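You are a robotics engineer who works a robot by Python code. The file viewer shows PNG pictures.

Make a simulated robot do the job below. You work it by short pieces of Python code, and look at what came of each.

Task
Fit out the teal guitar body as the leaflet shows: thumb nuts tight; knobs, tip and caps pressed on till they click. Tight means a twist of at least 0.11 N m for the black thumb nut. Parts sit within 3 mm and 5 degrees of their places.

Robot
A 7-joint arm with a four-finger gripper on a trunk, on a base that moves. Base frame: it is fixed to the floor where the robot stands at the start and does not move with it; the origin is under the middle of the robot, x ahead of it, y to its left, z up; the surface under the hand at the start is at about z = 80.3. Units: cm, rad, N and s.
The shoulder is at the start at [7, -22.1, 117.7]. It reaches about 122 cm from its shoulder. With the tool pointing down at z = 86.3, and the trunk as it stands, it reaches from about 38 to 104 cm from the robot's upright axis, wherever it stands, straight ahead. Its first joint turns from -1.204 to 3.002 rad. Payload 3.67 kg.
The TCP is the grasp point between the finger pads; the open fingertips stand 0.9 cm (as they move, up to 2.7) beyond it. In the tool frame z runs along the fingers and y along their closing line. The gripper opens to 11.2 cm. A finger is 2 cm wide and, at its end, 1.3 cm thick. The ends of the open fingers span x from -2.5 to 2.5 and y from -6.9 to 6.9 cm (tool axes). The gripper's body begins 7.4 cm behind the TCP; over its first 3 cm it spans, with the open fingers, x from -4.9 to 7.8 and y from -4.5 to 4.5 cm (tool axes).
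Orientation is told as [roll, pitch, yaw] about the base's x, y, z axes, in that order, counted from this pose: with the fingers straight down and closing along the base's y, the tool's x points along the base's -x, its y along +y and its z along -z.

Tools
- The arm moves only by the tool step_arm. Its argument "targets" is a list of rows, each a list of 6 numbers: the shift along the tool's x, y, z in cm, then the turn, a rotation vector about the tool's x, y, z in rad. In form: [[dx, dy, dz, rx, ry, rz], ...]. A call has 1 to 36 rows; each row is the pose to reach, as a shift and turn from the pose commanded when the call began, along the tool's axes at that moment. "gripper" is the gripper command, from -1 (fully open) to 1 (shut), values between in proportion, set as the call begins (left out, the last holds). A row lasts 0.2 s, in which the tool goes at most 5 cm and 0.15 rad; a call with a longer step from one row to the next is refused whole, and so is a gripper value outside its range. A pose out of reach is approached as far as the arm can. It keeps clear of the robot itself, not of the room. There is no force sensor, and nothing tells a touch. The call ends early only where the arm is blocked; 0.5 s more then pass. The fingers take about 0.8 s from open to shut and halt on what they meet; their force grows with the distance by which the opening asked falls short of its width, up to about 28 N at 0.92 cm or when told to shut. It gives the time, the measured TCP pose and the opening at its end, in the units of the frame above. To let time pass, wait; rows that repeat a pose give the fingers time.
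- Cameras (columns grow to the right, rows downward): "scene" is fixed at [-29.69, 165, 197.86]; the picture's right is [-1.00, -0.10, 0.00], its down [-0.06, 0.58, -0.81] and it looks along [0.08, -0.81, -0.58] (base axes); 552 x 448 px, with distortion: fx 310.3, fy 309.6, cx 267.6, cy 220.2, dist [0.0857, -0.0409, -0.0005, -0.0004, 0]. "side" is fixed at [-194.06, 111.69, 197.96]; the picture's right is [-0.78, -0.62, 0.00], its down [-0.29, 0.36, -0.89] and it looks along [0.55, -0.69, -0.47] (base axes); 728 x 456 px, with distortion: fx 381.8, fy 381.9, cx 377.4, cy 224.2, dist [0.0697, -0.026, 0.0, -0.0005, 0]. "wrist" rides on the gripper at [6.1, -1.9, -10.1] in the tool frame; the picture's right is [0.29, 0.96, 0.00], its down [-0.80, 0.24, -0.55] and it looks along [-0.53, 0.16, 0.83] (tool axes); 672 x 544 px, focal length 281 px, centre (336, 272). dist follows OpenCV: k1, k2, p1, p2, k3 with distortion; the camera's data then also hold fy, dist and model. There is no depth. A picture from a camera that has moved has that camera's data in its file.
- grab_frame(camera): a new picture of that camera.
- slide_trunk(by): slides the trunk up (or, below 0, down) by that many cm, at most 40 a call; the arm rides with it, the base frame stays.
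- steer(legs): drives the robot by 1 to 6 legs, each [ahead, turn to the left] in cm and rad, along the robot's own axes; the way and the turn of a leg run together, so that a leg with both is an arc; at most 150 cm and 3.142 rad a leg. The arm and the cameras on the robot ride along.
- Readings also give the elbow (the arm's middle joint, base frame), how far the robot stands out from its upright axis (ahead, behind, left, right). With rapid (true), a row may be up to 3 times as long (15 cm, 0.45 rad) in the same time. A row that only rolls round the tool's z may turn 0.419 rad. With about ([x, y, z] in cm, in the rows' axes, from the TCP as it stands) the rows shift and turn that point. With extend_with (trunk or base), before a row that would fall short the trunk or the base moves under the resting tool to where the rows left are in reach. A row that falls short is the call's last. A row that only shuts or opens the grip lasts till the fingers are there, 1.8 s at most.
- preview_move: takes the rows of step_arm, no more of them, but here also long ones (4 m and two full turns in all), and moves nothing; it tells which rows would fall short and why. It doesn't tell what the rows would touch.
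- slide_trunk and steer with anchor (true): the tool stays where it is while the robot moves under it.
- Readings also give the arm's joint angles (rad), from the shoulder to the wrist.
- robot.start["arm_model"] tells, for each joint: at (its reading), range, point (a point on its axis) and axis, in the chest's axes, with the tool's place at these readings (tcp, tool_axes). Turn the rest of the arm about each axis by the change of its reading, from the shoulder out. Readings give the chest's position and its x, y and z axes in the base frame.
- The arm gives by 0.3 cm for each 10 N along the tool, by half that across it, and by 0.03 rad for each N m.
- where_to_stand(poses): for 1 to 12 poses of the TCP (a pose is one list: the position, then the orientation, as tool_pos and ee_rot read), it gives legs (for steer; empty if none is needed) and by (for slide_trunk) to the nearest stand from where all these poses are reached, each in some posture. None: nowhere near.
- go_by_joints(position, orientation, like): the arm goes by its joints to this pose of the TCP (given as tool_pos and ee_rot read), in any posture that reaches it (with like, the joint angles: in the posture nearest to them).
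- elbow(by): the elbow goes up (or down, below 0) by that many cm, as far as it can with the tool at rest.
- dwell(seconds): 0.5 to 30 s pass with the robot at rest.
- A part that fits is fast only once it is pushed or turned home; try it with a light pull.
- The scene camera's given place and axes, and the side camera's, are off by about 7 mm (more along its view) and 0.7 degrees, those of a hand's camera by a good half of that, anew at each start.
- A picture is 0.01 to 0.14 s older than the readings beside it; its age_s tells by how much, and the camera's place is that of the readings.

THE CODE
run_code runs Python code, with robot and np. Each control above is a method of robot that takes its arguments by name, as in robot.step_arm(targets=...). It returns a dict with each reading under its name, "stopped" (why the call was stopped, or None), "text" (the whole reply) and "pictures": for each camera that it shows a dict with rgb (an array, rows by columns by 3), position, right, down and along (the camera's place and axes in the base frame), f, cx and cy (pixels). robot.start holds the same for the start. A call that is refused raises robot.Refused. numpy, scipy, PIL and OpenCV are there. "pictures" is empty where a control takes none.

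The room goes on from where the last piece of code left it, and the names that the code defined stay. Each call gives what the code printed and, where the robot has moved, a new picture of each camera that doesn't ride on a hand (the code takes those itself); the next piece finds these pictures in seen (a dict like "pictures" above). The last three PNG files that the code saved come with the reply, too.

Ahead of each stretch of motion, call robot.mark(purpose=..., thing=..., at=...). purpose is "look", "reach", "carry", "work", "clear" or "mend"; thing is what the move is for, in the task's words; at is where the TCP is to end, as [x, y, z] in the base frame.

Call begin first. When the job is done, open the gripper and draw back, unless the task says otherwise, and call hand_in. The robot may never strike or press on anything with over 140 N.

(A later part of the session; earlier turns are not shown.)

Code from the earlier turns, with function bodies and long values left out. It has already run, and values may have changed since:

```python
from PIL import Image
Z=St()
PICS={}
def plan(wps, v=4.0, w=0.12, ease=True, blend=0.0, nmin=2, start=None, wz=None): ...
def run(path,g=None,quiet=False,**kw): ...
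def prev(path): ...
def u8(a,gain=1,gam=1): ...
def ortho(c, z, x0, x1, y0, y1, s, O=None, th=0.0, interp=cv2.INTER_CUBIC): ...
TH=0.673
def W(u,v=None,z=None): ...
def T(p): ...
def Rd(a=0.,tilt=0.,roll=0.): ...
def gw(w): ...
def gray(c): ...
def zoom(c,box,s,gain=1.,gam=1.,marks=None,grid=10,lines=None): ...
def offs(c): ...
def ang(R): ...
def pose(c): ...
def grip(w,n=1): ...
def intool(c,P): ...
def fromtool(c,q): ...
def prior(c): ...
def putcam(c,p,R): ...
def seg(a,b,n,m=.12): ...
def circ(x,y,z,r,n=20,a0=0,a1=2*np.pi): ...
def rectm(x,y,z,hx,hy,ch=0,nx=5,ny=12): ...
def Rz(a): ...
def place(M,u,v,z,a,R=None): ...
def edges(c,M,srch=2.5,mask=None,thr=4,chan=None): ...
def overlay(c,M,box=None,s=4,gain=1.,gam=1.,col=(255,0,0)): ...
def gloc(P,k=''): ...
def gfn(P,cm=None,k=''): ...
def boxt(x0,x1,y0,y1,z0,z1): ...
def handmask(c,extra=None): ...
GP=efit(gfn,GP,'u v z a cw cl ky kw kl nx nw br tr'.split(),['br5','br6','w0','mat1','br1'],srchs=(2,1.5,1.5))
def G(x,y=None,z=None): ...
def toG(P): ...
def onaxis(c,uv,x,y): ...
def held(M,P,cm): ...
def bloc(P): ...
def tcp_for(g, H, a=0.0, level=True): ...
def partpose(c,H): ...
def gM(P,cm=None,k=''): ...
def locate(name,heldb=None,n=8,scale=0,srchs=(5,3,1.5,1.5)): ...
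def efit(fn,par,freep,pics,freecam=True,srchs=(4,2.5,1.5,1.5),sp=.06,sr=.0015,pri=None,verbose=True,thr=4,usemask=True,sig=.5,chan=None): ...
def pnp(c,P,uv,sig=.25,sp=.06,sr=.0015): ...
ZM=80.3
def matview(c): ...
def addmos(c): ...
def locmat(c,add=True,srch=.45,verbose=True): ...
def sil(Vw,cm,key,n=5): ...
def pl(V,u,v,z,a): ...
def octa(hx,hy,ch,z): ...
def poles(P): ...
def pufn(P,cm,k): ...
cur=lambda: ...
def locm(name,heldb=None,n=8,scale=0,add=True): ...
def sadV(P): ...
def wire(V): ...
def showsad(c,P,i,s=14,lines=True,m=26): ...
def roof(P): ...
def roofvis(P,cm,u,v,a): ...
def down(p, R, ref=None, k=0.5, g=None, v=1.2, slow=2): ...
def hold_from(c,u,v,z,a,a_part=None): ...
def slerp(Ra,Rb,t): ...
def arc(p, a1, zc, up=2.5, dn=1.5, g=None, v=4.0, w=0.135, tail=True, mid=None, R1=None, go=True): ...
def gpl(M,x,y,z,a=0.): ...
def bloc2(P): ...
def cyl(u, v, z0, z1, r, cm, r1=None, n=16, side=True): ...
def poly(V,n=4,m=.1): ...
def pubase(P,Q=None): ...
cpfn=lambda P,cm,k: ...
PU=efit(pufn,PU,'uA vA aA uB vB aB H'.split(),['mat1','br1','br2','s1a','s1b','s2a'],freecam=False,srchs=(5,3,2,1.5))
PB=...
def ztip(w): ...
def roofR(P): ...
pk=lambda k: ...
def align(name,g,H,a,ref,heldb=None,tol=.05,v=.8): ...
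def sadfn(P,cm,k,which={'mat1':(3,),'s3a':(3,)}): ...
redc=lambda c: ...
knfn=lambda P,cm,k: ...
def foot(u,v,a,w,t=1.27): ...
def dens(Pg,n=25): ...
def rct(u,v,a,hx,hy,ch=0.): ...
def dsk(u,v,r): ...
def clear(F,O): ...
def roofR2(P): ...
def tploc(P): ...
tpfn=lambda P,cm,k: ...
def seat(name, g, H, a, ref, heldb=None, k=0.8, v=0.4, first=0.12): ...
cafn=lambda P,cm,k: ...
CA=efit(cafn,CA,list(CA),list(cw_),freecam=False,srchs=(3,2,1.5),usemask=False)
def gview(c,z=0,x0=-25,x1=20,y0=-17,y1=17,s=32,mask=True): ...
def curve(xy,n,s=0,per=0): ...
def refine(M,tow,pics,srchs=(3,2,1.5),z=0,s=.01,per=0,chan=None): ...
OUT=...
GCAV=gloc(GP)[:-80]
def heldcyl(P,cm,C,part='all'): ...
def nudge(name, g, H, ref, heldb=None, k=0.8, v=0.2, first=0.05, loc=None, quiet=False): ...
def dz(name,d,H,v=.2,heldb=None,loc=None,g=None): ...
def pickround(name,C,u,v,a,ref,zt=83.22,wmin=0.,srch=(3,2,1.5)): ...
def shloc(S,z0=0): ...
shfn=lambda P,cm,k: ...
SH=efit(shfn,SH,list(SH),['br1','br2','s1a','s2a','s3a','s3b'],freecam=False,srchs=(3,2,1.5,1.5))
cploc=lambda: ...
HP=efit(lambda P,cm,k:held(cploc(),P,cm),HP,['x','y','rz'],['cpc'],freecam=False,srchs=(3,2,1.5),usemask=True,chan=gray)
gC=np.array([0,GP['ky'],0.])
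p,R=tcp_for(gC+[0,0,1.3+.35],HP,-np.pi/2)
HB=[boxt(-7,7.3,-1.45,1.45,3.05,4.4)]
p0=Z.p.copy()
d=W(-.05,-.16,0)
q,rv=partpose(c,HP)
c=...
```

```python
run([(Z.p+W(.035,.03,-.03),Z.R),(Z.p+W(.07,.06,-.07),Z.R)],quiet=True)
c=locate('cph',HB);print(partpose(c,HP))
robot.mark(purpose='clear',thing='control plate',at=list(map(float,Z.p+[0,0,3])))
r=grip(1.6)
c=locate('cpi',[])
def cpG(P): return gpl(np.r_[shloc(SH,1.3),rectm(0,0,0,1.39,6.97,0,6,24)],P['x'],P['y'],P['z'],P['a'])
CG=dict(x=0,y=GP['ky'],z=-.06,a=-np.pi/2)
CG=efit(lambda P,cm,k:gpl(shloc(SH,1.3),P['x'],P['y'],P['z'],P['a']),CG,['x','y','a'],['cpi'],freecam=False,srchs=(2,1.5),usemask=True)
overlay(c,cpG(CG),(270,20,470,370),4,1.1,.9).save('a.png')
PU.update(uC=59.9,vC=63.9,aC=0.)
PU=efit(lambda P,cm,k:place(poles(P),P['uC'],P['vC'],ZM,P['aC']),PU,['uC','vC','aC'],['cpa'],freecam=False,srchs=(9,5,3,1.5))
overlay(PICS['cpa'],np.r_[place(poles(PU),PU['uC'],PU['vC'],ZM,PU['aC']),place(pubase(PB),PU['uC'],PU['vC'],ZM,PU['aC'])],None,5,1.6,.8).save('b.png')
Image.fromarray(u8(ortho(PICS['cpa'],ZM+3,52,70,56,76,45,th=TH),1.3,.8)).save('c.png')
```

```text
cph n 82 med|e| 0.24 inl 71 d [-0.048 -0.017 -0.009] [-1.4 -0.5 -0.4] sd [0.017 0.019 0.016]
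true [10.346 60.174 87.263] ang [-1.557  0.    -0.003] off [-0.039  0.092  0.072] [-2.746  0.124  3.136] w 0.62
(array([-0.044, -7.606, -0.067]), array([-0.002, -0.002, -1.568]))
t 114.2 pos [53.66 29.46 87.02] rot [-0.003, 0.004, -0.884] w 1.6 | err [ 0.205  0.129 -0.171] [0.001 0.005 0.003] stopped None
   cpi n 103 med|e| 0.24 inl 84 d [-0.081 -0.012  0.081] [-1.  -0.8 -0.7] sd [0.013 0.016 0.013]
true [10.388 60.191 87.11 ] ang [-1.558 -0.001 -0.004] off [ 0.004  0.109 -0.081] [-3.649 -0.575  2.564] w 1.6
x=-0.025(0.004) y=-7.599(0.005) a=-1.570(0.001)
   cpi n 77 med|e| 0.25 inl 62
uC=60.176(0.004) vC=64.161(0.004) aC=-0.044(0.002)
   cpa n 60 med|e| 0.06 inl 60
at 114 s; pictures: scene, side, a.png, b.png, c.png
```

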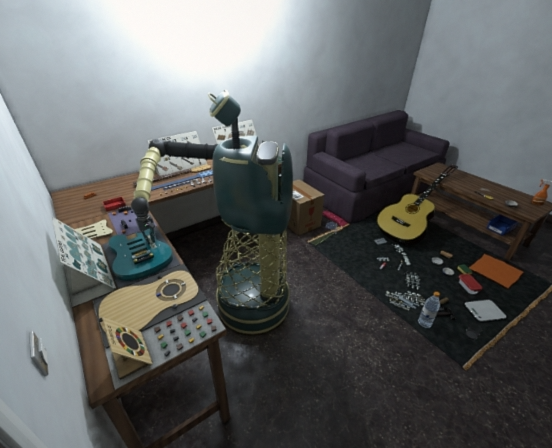

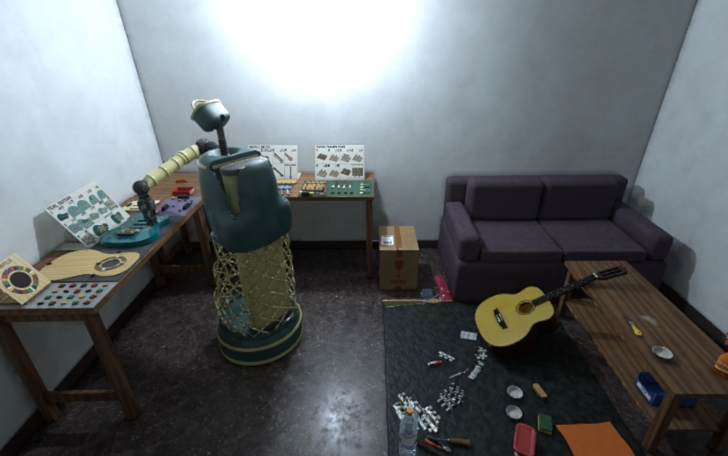

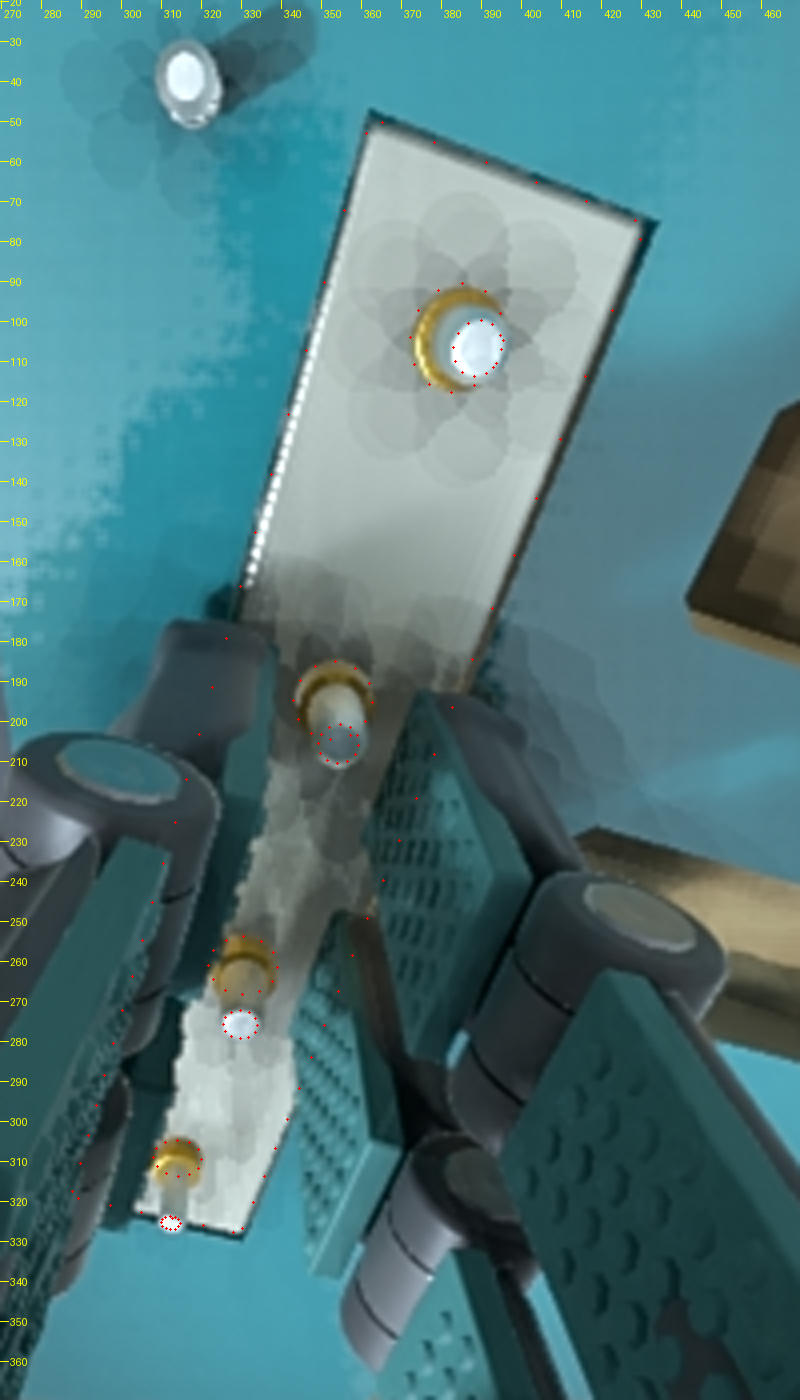

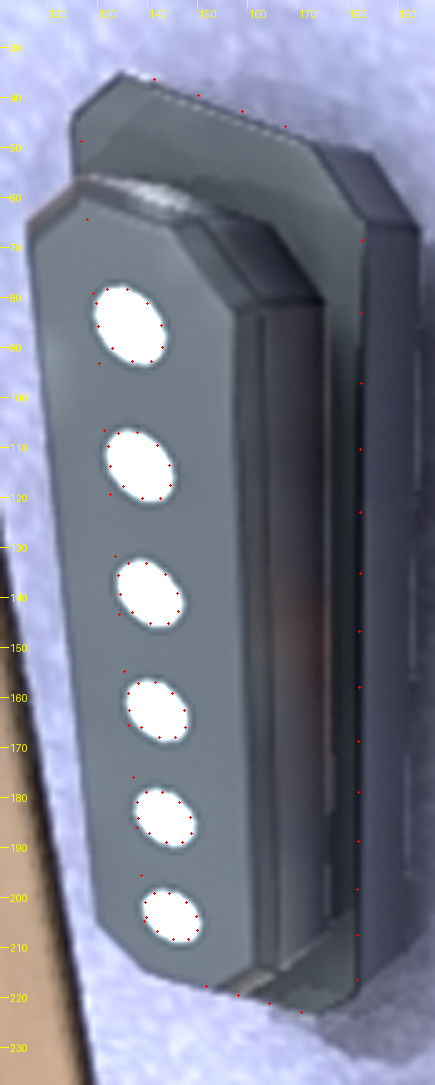

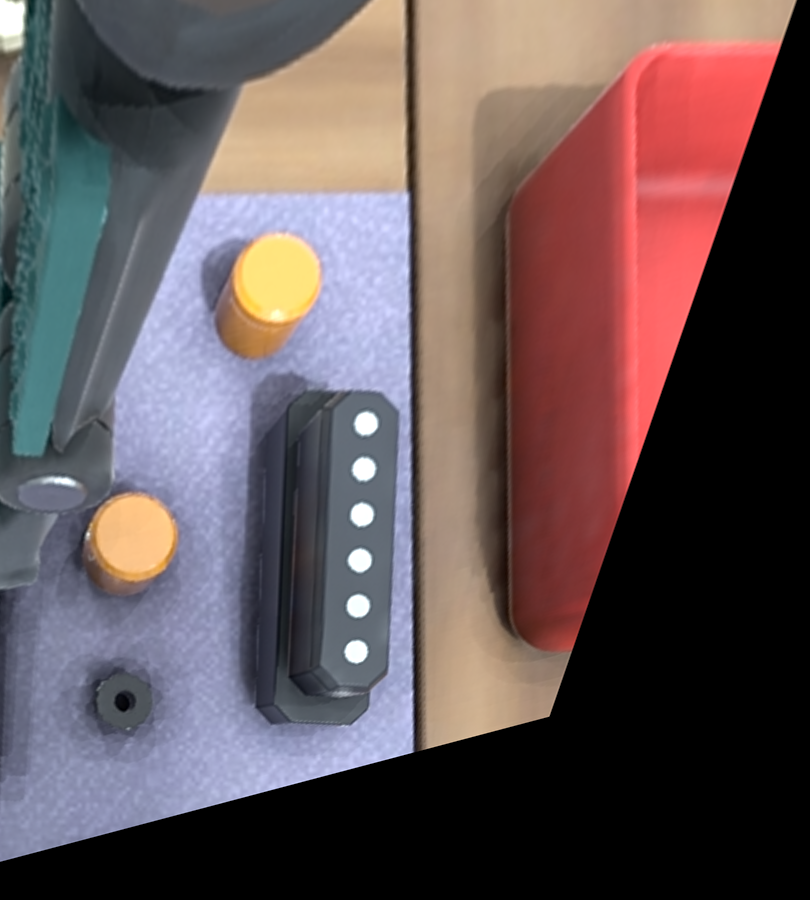

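```python
def floor(P,cm,k):
    x=toG(cm['position'])[0];M=[]
    for cx in(-5,0,5):
        if abs(cx-x)>3: s=np.sign(cx-x);M.append(seg((cx+s*1.25,-3.5,-P['d']),(cx+s*1.25,3.5,-P['d']),12))
    return gpl(np.concatenate(M),0,0,0)
FD=efit(floor,dict(d=1.35),['d'],['br5','br7','br9','s2d'],freecam=False,srchs=(4,2,1.5),thr=2)
overlay(PICS['br5'],floor(FD,PICS['br5'],0),(400,90,540,260),5).save('a.png')
aB=PU['aB']-np.pi
robot.mark(purpose='reach',thing='pickup',at=list(map(float,W(PU['uB'],PU['vB'],84.7))))
r=arc([PU['uB'],PU['vB'],87.0],aB,90.3,up=2,dn=2,g=gw(2.8))
c=locm('p1a',scale=2)
```

```text
d=1.404(0.006)
   br5 n 19 med|e| 0.14 inl 19
   br7 n 36 med|e| 0.44 inl 27
   br9 n 31 med|e| 0.5 inl 20
   s2d n 20 med|e| 0.35 inl 19
t 116.9 pos [79.44  9.98 86.89] rot [-0.002, -0.003, -0.857] w 2.8 | err [-0.006 -0.079 -0.11 ] [-0.004 -0.    -0.002] stopped None
   mat n 464 med 0.11 d [-0.019 -0.03   0.012] [-1.7 -0.7  0.1] sd [0.005 0.003 0.003]
true [41.804 68.377 86.865] ang [-1.53  -0.003 -0.004] off [ 0.149 -0.017 -0.135] [-4.127 -2.815 -2.153] w 2.8
at 117 s; pictures: scene, side, a.png, p1a.png
```

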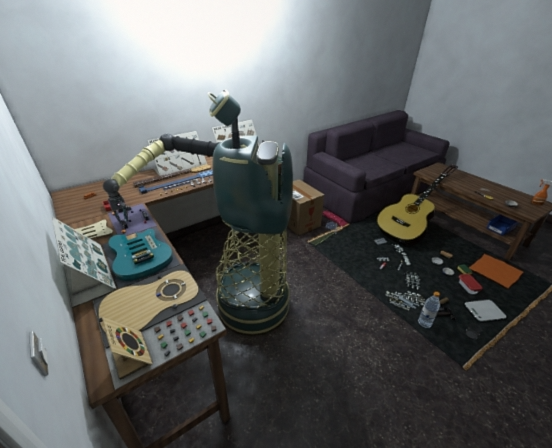

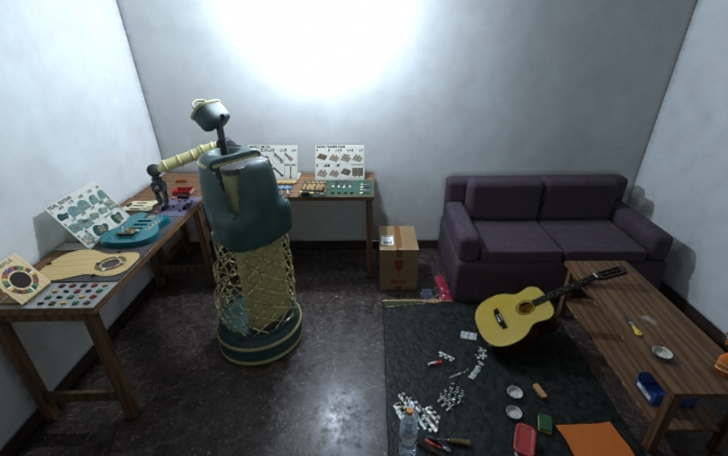

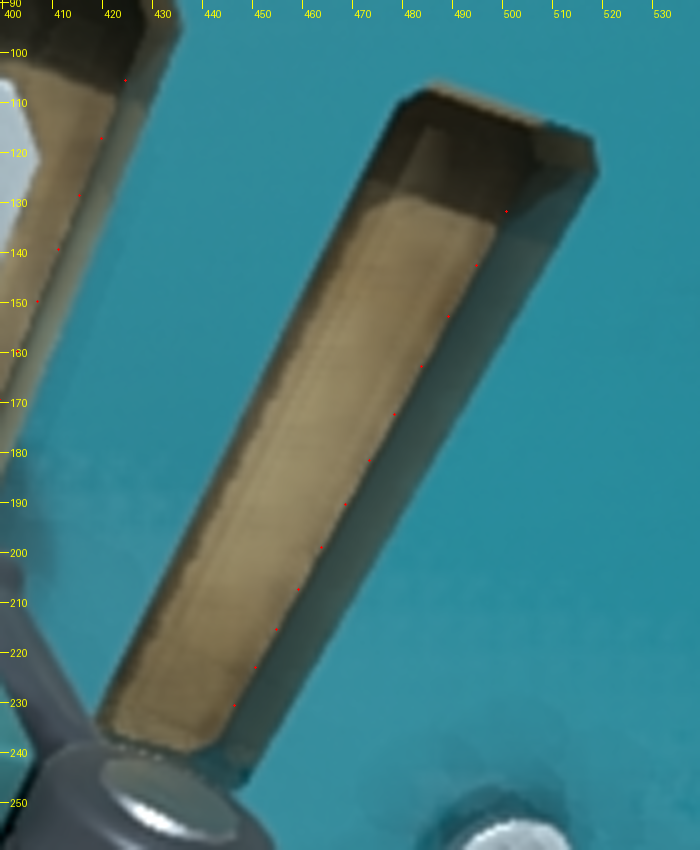

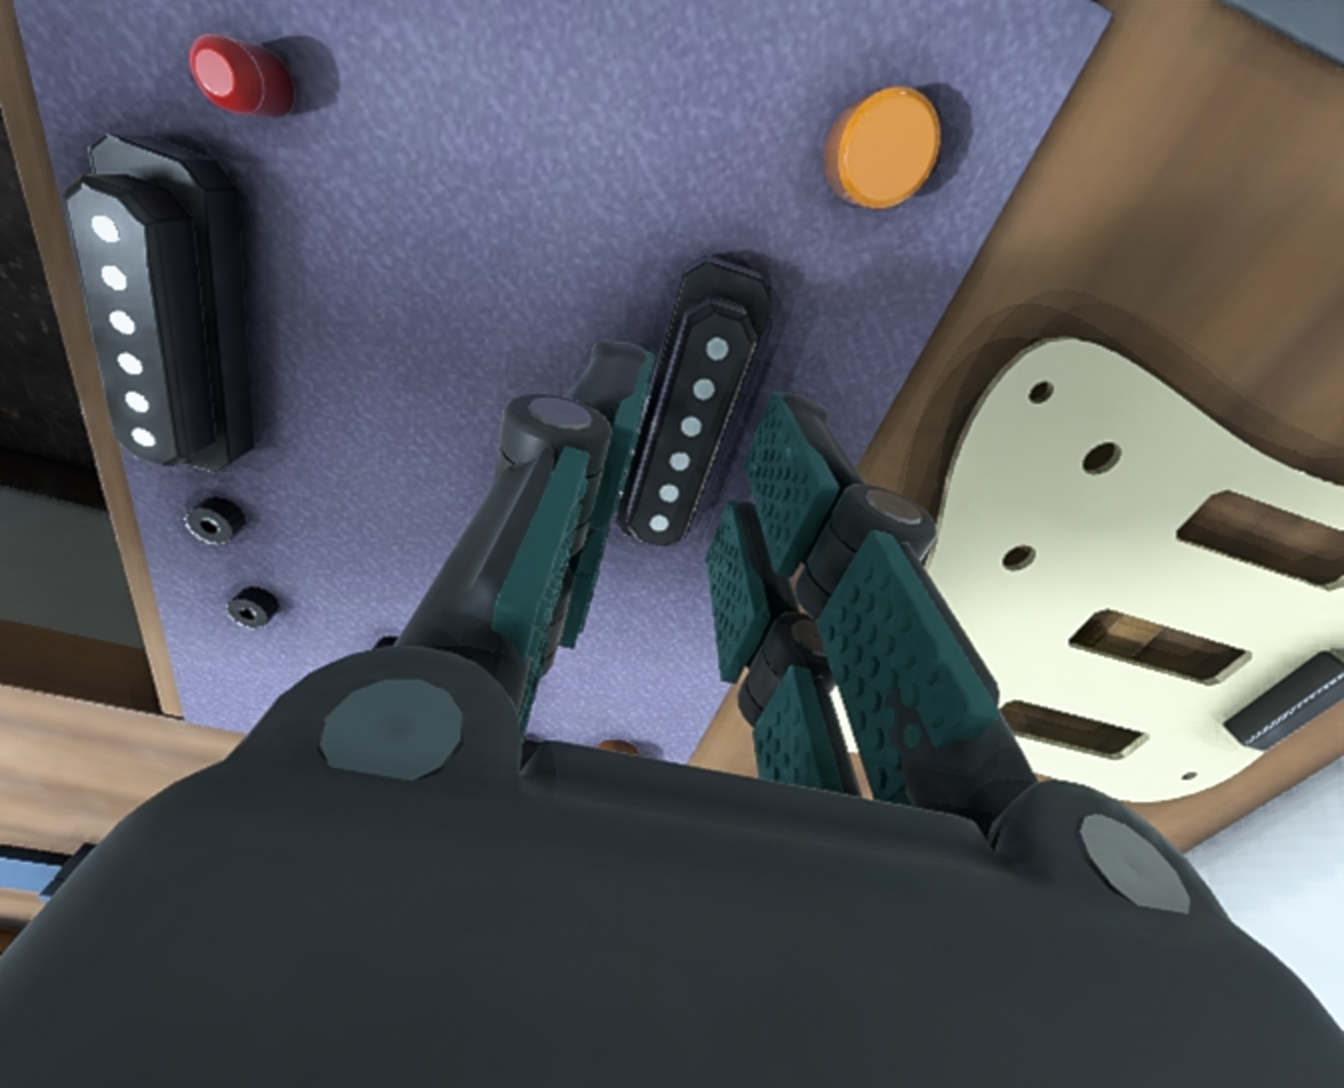

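```python
BIAS=np.array([0.0,.09,-.07])
def pickpu(name,s,a):
    ref=PICS[name+'a']
    down([PU['u'+s],PU['v'+s],84.72],Rd(a),ref,k=.6,v=1.0)
    grip(.9);c=locm(name+'c',add=False)
    H=hold_from(c,PU['u'+s],PU['v'+s],ZM,a)
    H=efit(lambda P,cm,k:held(poles(PU),P,cm),H,['x','y','rz'],[name+'c'],freecam=False,srchs=(4,2,1.5),usemask=False);print(H)
    return c,H
def carry(name,g,H,a,zc,heldb=None,up=4,dn=2,thing='',dzf=0,scale=0):
    p,R=tcp_for(g,H,a)
    robot.mark(purpose='carry',thing=thing,at=list(map(float,W(p-[0,0,dzf]))))
    a1=ang(R)[0];a1+=2*np.pi*np.round((Z.a-a1)/(2*np.pi))
    arc(p-BIAS,a1,zc,up=up,dn=dn,R1=R)
    c=locate(name,heldb,scale=scale);q,rv=partpose(c,H);print('  part',q,rv,'miss',q-g);return c
c,HU=pickpu('p1','B',aB)
HB=[boxt(-4.3,4.3,-1.2,1.2,1.6,4.5)]
KX=[(-5.6,0),(-1.8,0),(2.0,0)]
GPK=[rectm(x,0,0,GP['cw'],GP['cl'],.3) for x in(-5,0,5)]
GREST=np.r_[GCAV[102+52:],OUT[3:-3],*[circ(CG['x']+y,CG['y'],1.545+CG['z'],r_,10) for y,r_ in((-5.59,.215),(-1.8,.215),(1.99,.215),(5.57,.134))]]
GM=np.r_[GREST,*GPK]
if 1.6<Z.last['width']<2.1: c=carry('p1d',np.array([-5,0,.45]),HU,0,91.8,HB,thing='pickup',dzf=1.85,scale=2)
```

```text
t 118.3 pos [79.56 10.09 84.77] rot [-0.002, -0.001, -0.857] w 2.8 | err [ 0.161 -0.045 -0.031] [-0.005  0.002 -0.003] stopped None
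t 118.9 pos [79.58 10.05 84.76] rot [0.004, 0.009, -0.86] w 1.82 | err [ 0.181 -0.085 -0.041] [ 0.007  0.004 -0.006] stopped None
   mat n 470 med 0.11 d [-0.018 -0.024  0.074] [-1.  -1.9  1. ] sd [0.005 0.002 0.002]
true [41.751 68.41  84.754] ang [-1.531  0.005  0.001] off [ 0.185  0.006 -0.047] [-1.696  3.307 -3.983] w 1.82
x=0.020(0.005) y=-0.080(0.005) rz=-0.006(0.003)
   p1c n 60 med|e| 0.1 inl 60
{'x': 0.01985917223929855, 'y': -0.07961797797217393, 'h': np.float64(-4.45460985421071), 'rx': np.float64(0.0049536331245911116), 'ry': np.float64(-0.0009987457696725118), 'rz': -0.006099924770634721}
t 122.6 pos [56.34 38.52 89.2 ] rot [0.006, 0.005, 0.686] w 1.8 | err [ 0.21   0.303 -0.006] [ 0.004  0.003 -0.002] stopped None
   p1d n 139 med|e| 0.1 inl 134 d [-0.021 -0.06   0.035] [ 0.4 -1.3 -2. ] sd [0.011 0.012 0.008]
true [ 4.964 67.981 89.234] ang [0.011 0.003 0.004] off [-0.14   0.268  0.028] [ 2.012  3.443 -4.138] w 1.8
  part [-5.154  0.188  0.548] [ 0.002  0.003 -0.004] miss [-0.154  0.188  0.098]
at 123 s; pictures: scene, side, p1d.png
```

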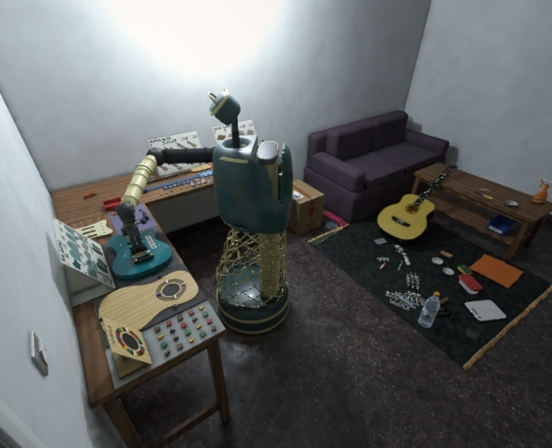

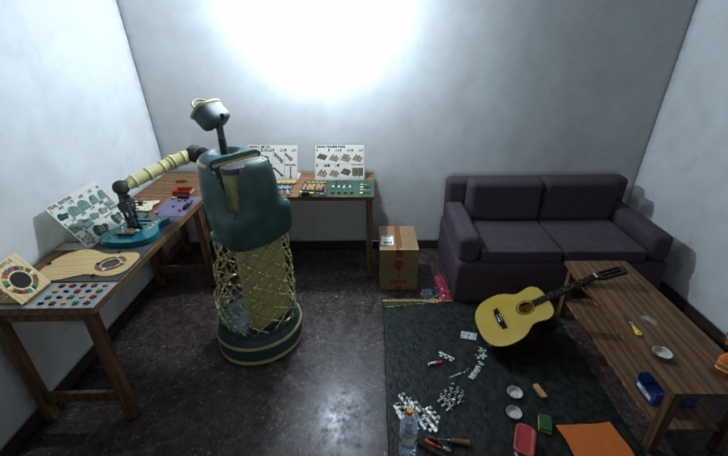

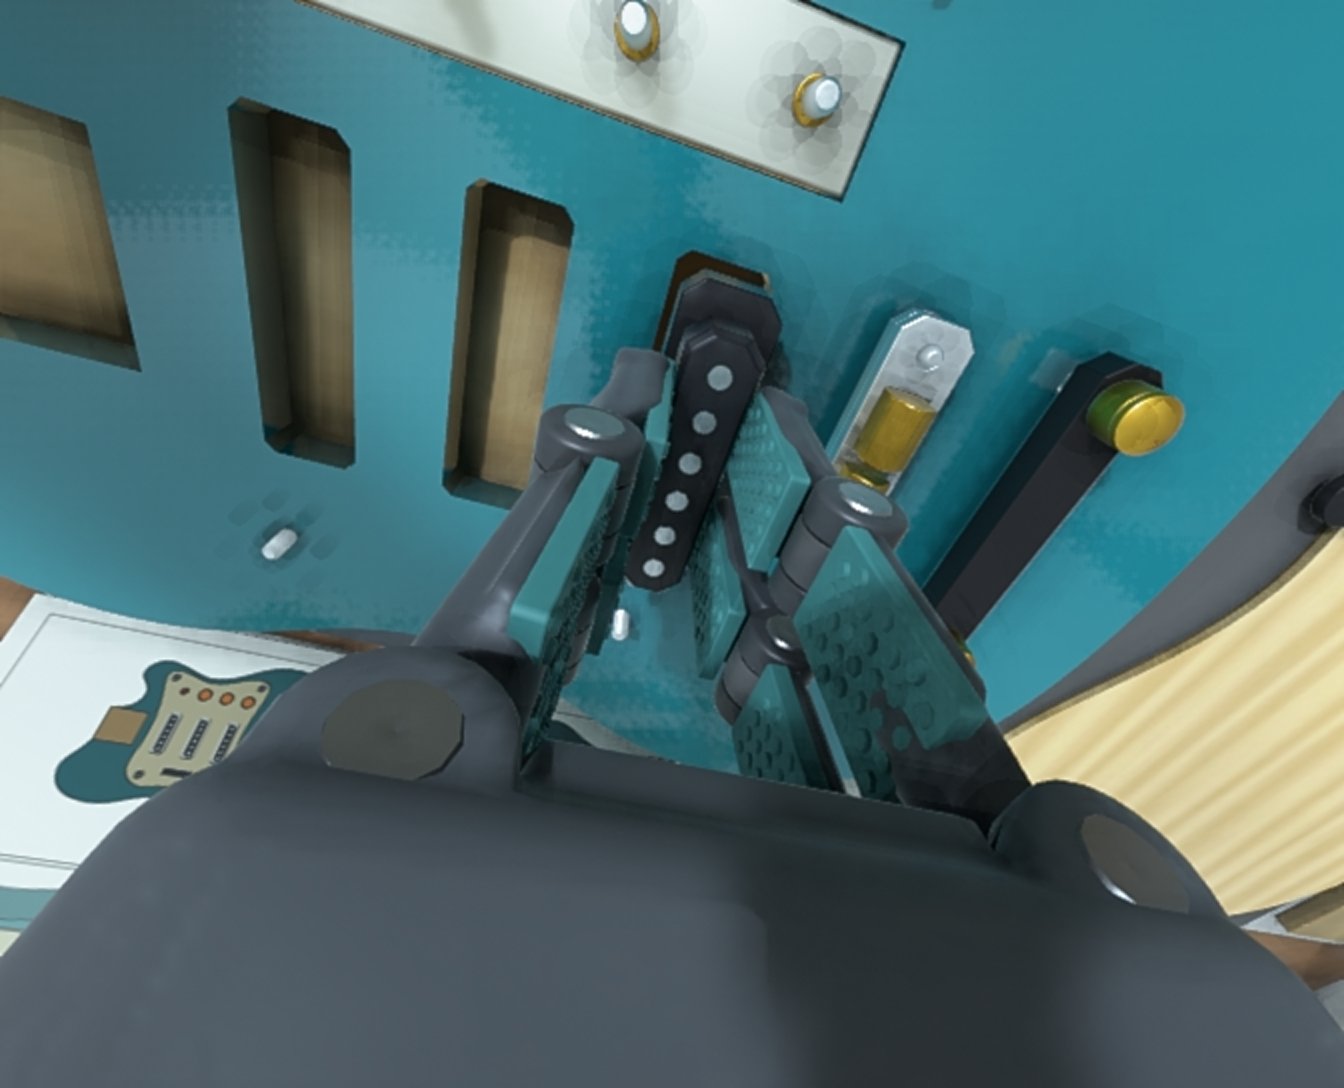

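```python
def settle(name,g,H,ref,heldb=None,v=.2,loc=None):
    # first correction after a long move: the arm's own offset is expected to drift as it did before
    q,rv=partpose(ref,H);off=T(offs(ref)[0]);drift=np.array([.055,.8*(.1-off[1]),.6*(-.07-off[2])])
    d=W(np.array(g)-q-drift)
    p1=Z.p+np.r_[d[:2],0];pt=Z.p+d
    run([(Z.p+np.r_[d[:2]/2,0],Z.R)]+plan([(pt,Z.R)],v=v,start=(p1,Z.R),ease=False),quiet=True)
    c=(loc or locate)(name,heldb);q,rv=partpose(c,H);print('  part',q,rv,'miss',q-g);return c
def inpu(name,x,c):
    c=settle(name+'e',np.array([x,0,.15]),HU,c,HB)
    c=nudge(name+'f',np.array([x,0,-.35]),HU,c,HB,k=.8,v=.22)
    q=partpose(c,HU)[0]
    if q[2]<-.18:
        c=nudge(name+'g',np.array([x,0,-1.47]),HU,c,HB,k=.7,v=.35,first=.15)
    efit(lambda P,cm,k:held(poles(PU),P,cm),HU,['x','y','h','rz'],[list(PICS)[-1]],freecam=False,srchs=(2,1.5),usemask=False)
    zoom(c,(270,100,430,320),4,1.5,.8).save('a.png');return c
c=inpu('p1',-5,c)
```

```text
p1e n 124 med|e| 0.12 inl 119 d [-0.074 -0.047  0.005] [ 0.9 -1.4 -1.6] sd [0.011 0.011 0.008]
true [ 5.207 67.888 88.694] ang [0.011 0.004 0.004] off [ 0.005  0.228 -0.173] [ 0.73   3.156 -4.53 ] w 1.8
  part [-4.91   0.087  0.007] [ 0.001  0.003 -0.005] miss [ 0.09   0.087 -0.143]
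   p1f n 125 med|e| 0.1 inl 120 d [0.035 0.026 0.024] [ 0.5 -2.  -0.9] sd [0.011 0.011 0.008]
true [ 5.135 67.757 88.441] ang [0.011 0.004 0.004] off [ 0.005  0.168 -0.069] [ 1.279  3.045 -4.367] w 1.8
  part [-4.982 -0.041 -0.245] [ 0.001  0.003 -0.004] miss [ 0.018 -0.041  0.105]
   p1g n 116 med|e| 0.1 inl 115 d [-0.001  0.034  0.108] [ 0.6 -1.  -2.1] sd [0.01  0.01  0.008]
true [ 5.15  67.749 87.332] ang [0.012 0.003 0.002] off [0.033 0.131 0.047] [ 1.545  1.313 -3.575] w 1.8
  part [-4.959 -0.048 -1.354] [ 0.002  0.001 -0.004] miss [ 0.041 -0.048  0.116]
x=0.018(0.007) y=-0.077(0.015) h=-4.459(0.032) rz=-0.003(0.003)
   p1g n 60 med|e| 0.09 inl 60
at 126 s; pictures: scene, side, a.png
```

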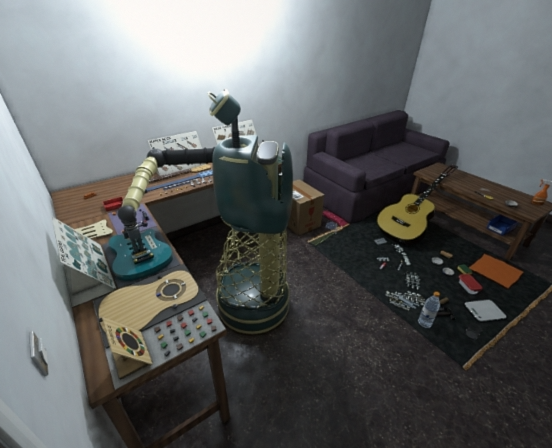

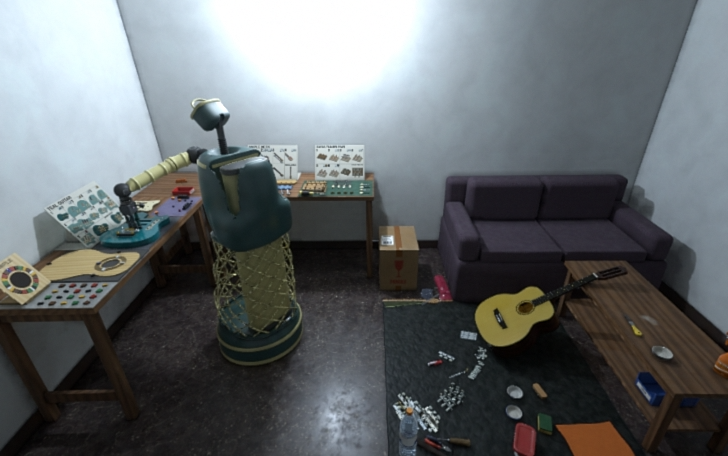

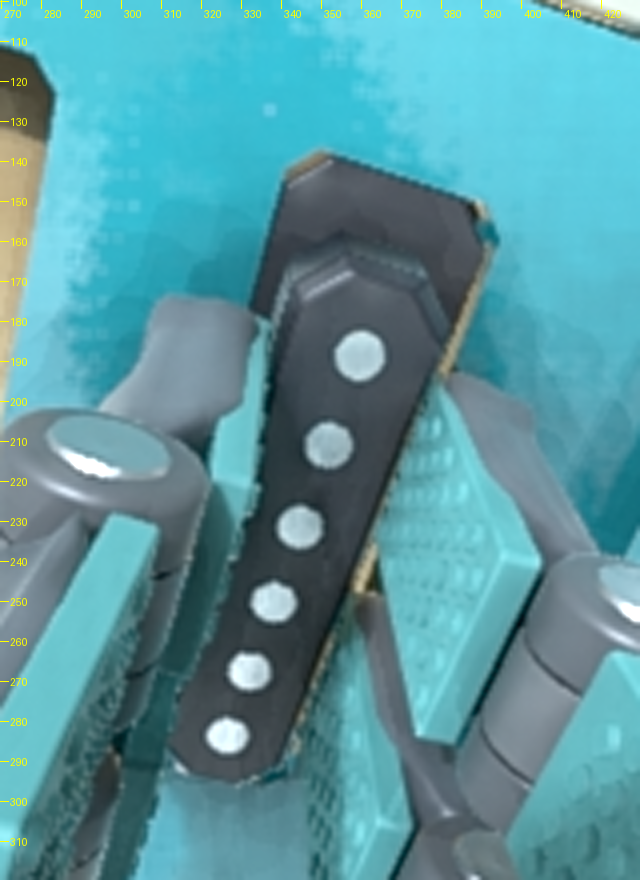

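```python
PG={}
def freepu(name,x):
    robot.mark(purpose='clear',thing='pickup',at=list(map(float,Z.p+[0,0,3])))
    grip(2.7);c=locate(name+'h',[boxt(-4.3,4.3,-1.2,1.2,1.6,4.5)])
    PG[x]=efit(lambda P,cm,k:gpl(poles(PU),P['x'],P['y'],-1.39,P['a']),dict(x=x,y=0,a=0),['x','y','a'],[name+'h'],freecam=False,srchs=(3,1.5),usemask=False)
def topu(name,s,a):
    robot.mark(purpose='reach',thing='pickup',at=list(map(float,W(PU['u'+s],PU['v'+s],84.7))))
    arc([PU['u'+s],PU['v'+s],86.8],a,90.3,up=2,dn=2)
    c=locm(name+'a')
    Q=efit(lambda P,cm,k:place(poles(PU),P['u'],P['v'],ZM,P['a']),dict(u=PU['u'+s],v=PU['v'+s],a=a),['u','v','a'],[name+'a'],freecam=False,srchs=(3,1.5),usemask=False)
    return np.hypot(Q['u']-PU['u'+s],Q['v']-PU['v'+s])<.15
def polG(x):
    P=PG[x];M=poles(PU);Q=Rz(P['a']);return np.c_[M[:,:3]@Q.T+[P['x'],P['y'],-1.39],M[:,3:]@Q.T]
freepu('p1',-5)
aA=PU['aA']-np.pi
if topu('p2','A',aA):
    c,HU=pickpu('p2','A',aA)
    GM=np.r_[GREST,GPK[2],GPK[1],polG(-5)]
    if 1.6<Z.last['width']<2.1: c=carry('p2d',np.array([0,0,.45]),HU,0,91.8,HB,thing='pickup',dzf=1.85,scale=2)
```

```text
t 127.0 pos [56.18 38.18 87.27] rot [0.004, 0.006, 0.686] w 2.67 | err [ 0.116  0.033 -0.015] [ 0.002  0.003 -0.002] stopped None
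   p1h n 113 med|e| 0.08 inl 107 d [ 0.028  0.054 -0.019] [ 0.2 -0.1 -1.3] sd [0.01  0.009 0.008]
true [ 5.155 67.76  87.205] ang [0.012 0.005 0.002] off [ 0.037  0.143 -0.079] [ 0.048  1.254 -3.567] w 2.67
x=-4.969(0.005) y=-0.034(0.005) a=-0.001(0.003)
   p1h n 60 med|e| 0.1 inl 60
t 130.7 pos [70.02 -0.21 86.82] rot [0.001, 0.0, -0.913] w 2.67 | err [ 0.069 -0.189  0.02 ] [ 0.001 -0.001 -0.001] stopped None
   mat n 459 med 0.11 d [-0.07   0.035  0.005] [-2.  -1.5 -1.5] sd [0.004 0.004 0.004]
true [43.862 54.672 86.762] ang [-1.587 -0.003 -0.002] off [ 0.242 -0.014 -0.038] [-1.647 -2.966 -2.05 ] w 2.67
u=43.619(0.005) v=54.678(0.005) a=-1.586(0.003)
   p2a n 60 med|e| 0.07 inl 60
t 132.0 pos [69.95  0.11 84.63] rot [0.001, 0.0, -0.913] w 2.67 | err [ 0.083  0.012 -0.113] [-0.001 -0.001 -0.002] stopped None
t 132.6 pos [69.96  0.09 84.62] rot [0.001, 0.0, -0.913] w 1.81 | err [ 0.093 -0.008 -0.123] [-0.001 -0.001 -0.002] stopped None
   mat n 475 med 0.08 d [-0.035 -0.03   0.077] [-2.2 -1.5 -0.8] sd [0.003 0.004 0.004]
true [43.57  54.756 84.695] ang [-1.587 -0.003 -0.002] off [ 0.096  0.062 -0.048] [-2.755 -4.93  -3.034] w 1.81
x=0.011(0.005) y=0.040(0.005) rz=-0.000(0.003)
   p2c n 60 med|e| 0.1 inl 60
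{'x': 0.010800803083536665, 'y': 0.03979211324356336, 'h': np.float64(-4.395295925144357), 'rx': np.float64(-0.0031744901948043062), 'ry': np.float64(0.0017224534725033575), 'rz': -0.0003004157713147218}
t 136.3 pos [59.26 34.38 89.08] rot [-0.002, -0.005, 0.679] w 1.81 | err [ 0.101  0.14  -0.067] [ 0.001 -0.002 -0.003] stopped None
   p2d n 142 med|e| 0.16 inl 133 d [-0.068 -0.025 -0.04 ] [-0.7 -1.3 -1.2] sd [0.011 0.009 0.009]
true [10.037 67.733 89.125] ang [ 0.005 -0.006 -0.003] off [-0.065  0.131 -0.022] [ 2.822 -1.696 -4.656] w 1.81
  part [-0.057  0.053  0.498] [ 0.003 -0.002 -0.005] miss [-0.057  0.053  0.048]
at 136 s; pictures: scene, side, p2d.png
```

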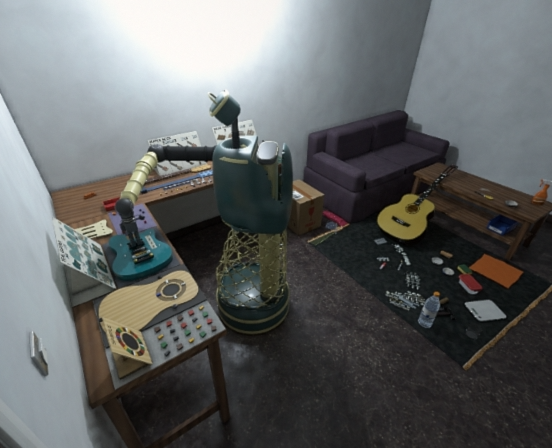

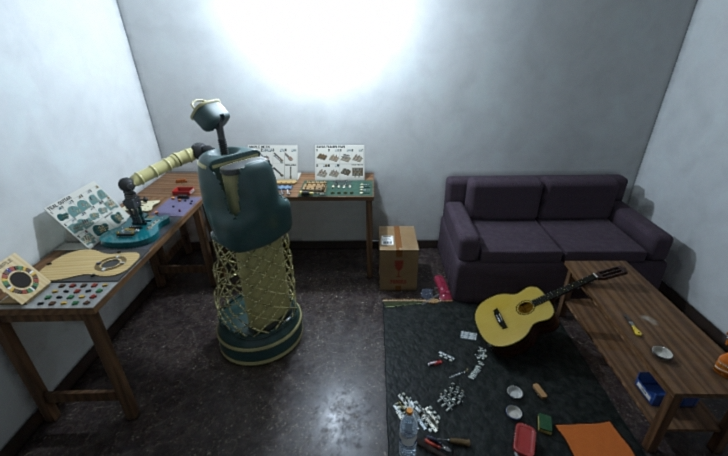

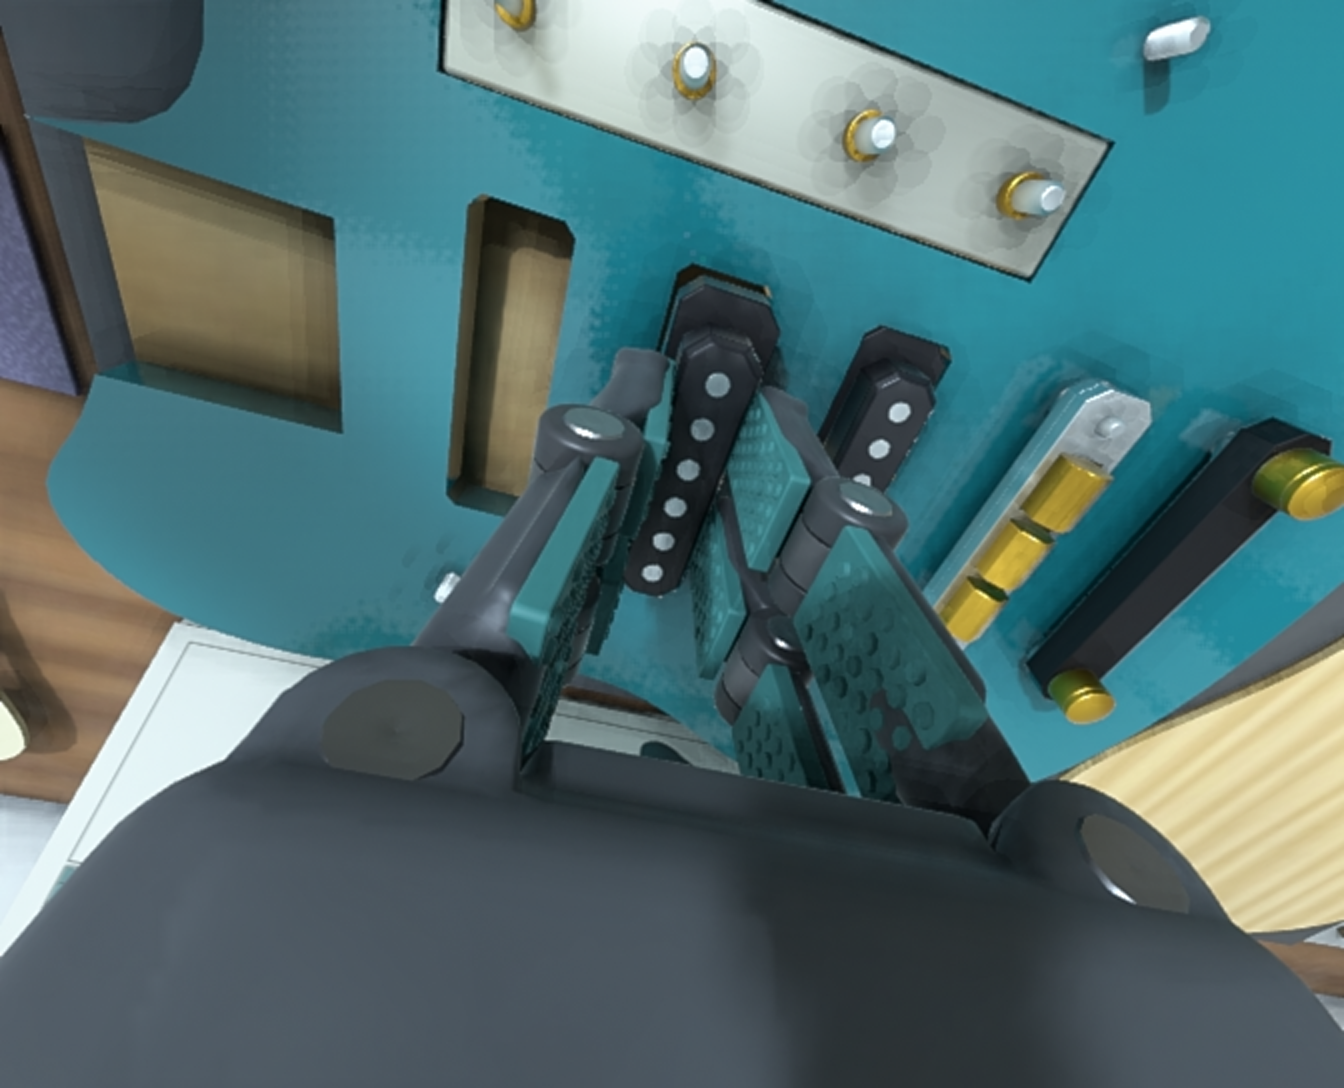

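```python
def capfn(P,cm,k):
    M=[]
    for i,y in((1,4.1),(2,-4.1)):
        t=T(G(-15,y,0));M.append(cyl(t[0],t[1],t[2]+P[f'z{i}'],t[2]+P[f'z{i}']+CA['h'],CA['r'],cm,CA['rt'],n=24,side=False))
    return np.concatenate(M)
CZ=efit(capfn,dict(z1=1.83,z2=1.83),['z1','z2'],['p2d','p1d'],freecam=False,srchs=(2,1.5))
overlay(c,capfn(CZ,c,0),(500,200,672,375),6).save('b.png')
def inpu2(name,x,c):
    c=settle(name+'e',np.array([x,0,-.3]),HU,c,HB,v=.22)
    q=partpose(c,HU)[0]
    if q[2]<-.13:
        c=nudge(name+'g',np.array([x,0,-1.44]),HU,c,HB,k=.7,v=.35,first=.15)
    efit(lambda P,cm,k:held(poles(PU),P,cm),HU,['x','y','h','rz'],[list(PICS)[-1]],freecam=False,srchs=(2,1.5),usemask=False)
    zoom(c,(270,100,430,320),4,1.5,.8).save('a.png');return c
c=inpu2('p2',0,c)
```

```text
z1=1.825(0.011) z2=1.848(0.006)
   p2d n 39 med|e| 0.31 inl 37
   p1d n 24 med|e| 0.23 inl 23
   p2e n 133 med|e| 0.15 inl 120 d [-0.016  0.017  0.043] [ 0.  -1.7 -2.2] sd [0.01  0.009 0.009]
true [10.144 67.67  88.336] ang [ 0.004 -0.006 -0.003] off [ 0.04   0.096 -0.042] [ 2.743 -1.095 -4.875] w 1.81
  part [ 0.047 -0.012 -0.291] [ 0.003 -0.001 -0.005] miss [ 0.047 -0.012  0.009]
   p2g n 124 med|e| 0.2 inl 113 d [-0.055  0.029 -0.08 ] [ 0.3 -0.2 -1.7] sd [0.01  0.008 0.008]
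true [10.11  67.732 87.287] ang [ 0.004 -0.005 -0.003] off [0.039 0.15  0.059] [ 2.075 -1.586 -5.09 ] w 1.81
  part [ 0.016  0.048 -1.339] [ 0.002 -0.002 -0.005] miss [0.016 0.048 0.101]
x=0.013(0.007) y=0.031(0.015) h=-4.382(0.031) rz=-0.000(0.003)
   p2g n 60 med|e| 0.07 inl 60
at 139 s; pictures: scene, side, b.png, a.png
```

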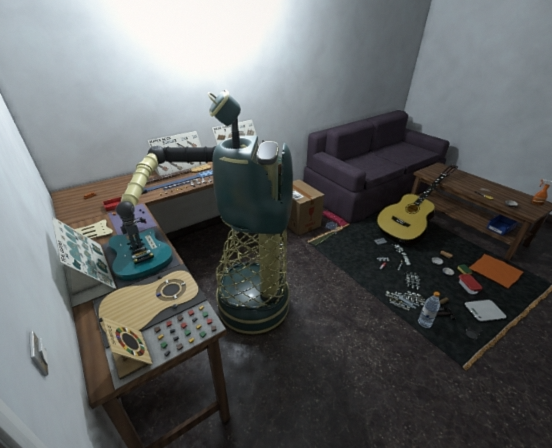

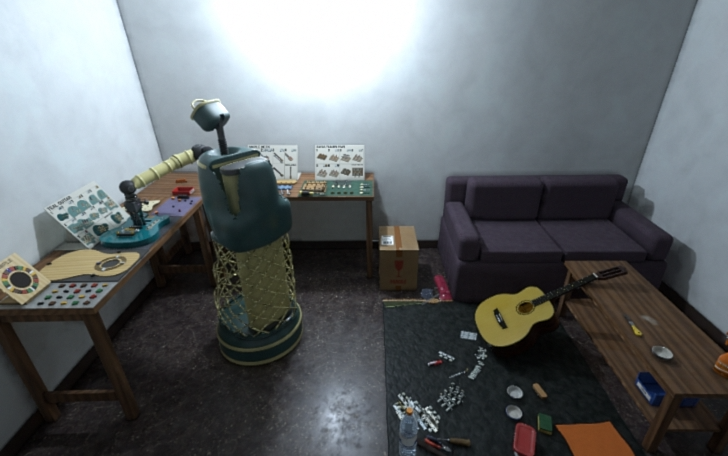

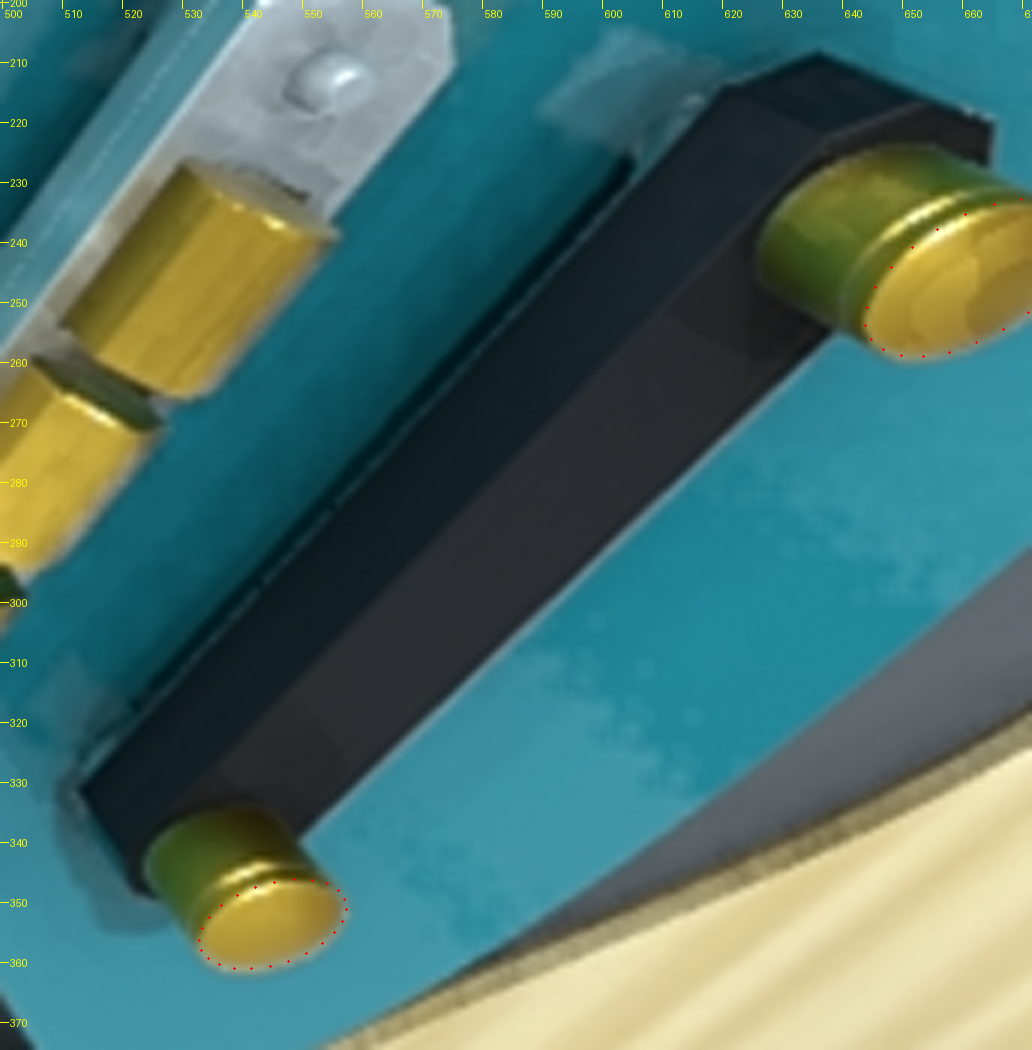

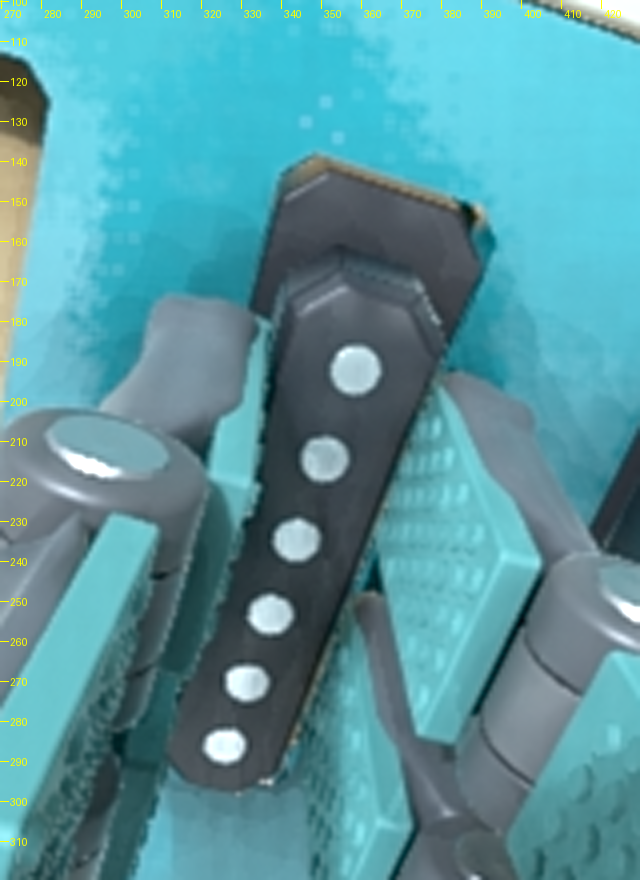

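```python
freepu('p2',0)
aC=PU['aC']
prev(arc([PU['uC'],PU['vC'],84.7],aC,90.3,up=2,dn=2,go=False))
if topu('p3','C',aC):
    print(Z.last['joint angles'])
    c,HU=pickpu('p3','C',aC)
    GM=np.r_[GREST,GPK[2],polG(0),polG(-5)]
    if 1.6<Z.last['width']<2.1: c=carry('p3d',np.array([5,0,.45]),HU,0,91.8,HB,thing='pickup',dzf=1.85,scale=2)
```

```text
t 139.4 pos [59.25 34.33 87.4 ] rot [-0.002, -0.003, 0.679] w 2.68 | err [0.126 0.079 0.171] [-0.    -0.    -0.003] stopped None
   p2h n 119 med|e| 0.2 inl 108 d [-0.051  0.033 -0.082] [ 0.2  0.1 -1.8] sd [0.01  0.009 0.008]
true [10.117 67.75  87.265] ang [ 0.004 -0.004 -0.003] off [0.046 0.169 0.036] [ 0.793 -1.021 -5.095] w 2.68
x=0.014(0.005) y=0.066(0.005) a=-0.005(0.003)
   p2h n 60 med|e| 0.1 inl 60
every row is in reach
t 143.3 pos [87.85 -7.01 86.97] rot [0.002, 0.0, 0.629] w 2.68 | err [0.17  0.051 0.17 ] [ 0.002  0.001 -0.   ] stopped None
   mat n 575 med 0.09 d [-0.071 -0.019  0.109] [ 2.3 -0.8 -0.5] sd [0.005 0.003 0.005]
true [60.188 64.288 87.052] ang [-0.045 -0.004  0.001] off [0.012 0.127 0.252] [ 3.703  0.817 -1.809] w 2.68
u=60.175(0.005) v=64.163(0.005) a=-0.043(0.003)
   p3a n 60 med|e| 0.07 inl 60
[1.606, 0.443, 1.33, 1.346, 1.656, 1.358, -2.88]
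t 144.9 pos [87.74 -7.18 84.58] rot [0.002, 0.0, 0.629] w 2.68 | err [ 0.124 -0.078  0.011] [ 0.003 -0.    -0.001] stopped None
t 145.4 pos [87.76 -7.2  84.56] rot [0.002, 0.0, 0.629] w 1.86 | err [ 0.144 -0.098 -0.009] [ 0.003 -0.    -0.001] stopped None
   mat n 541 med 0.08 d [-0.059 -0.13   0.042] [ 1.1 -1.4  0.3] sd [0.004 0.002 0.005]
true [60.227 64.096 84.556] ang [-0.046 -0.002  0.002] off [ 0.059  0.011 -0.013] [ 4.436  2.371 -3.094] w 1.86
x=0.018(0.005) y=0.061(0.005) rz=-0.004(0.003)
   p3c n 60 med|e| 0.11 inl 60
{'x': 0.01798600857756139, 'y': 0.060761743976739835, 'h': np.float64(-4.256064538088808), 'rx': np.float64(-0.0021302185179619625), 'ry': np.float64(-0.001976107562358874), 'rz': -0.004160337310184639}
t 148.9 pos [62.47 30.55 88.84] rot [0.007, 0.0, 0.684] w 1.79 | err [ 0.166  0.209 -0.168] [ 0.003  0.005 -0.002] stopped None
   p3d n 158 med|e| 0.21 inl 141 d [-0.029 -0.065  0.024] [-0.4 -1.2 -1.5] sd [0.014 0.01  0.01 ]
true [15.039 67.803 88.883] ang [ 0.01  -0.001  0.005] off [-0.072  0.171 -0.124] [-1.451  3.224 -3.187] w 1.79
  part [4.916 0.076 0.395] [-0.001  0.003 -0.003] miss [-0.084  0.076 -0.055]
at 149 s; pictures: scene, side, p3d.png
```

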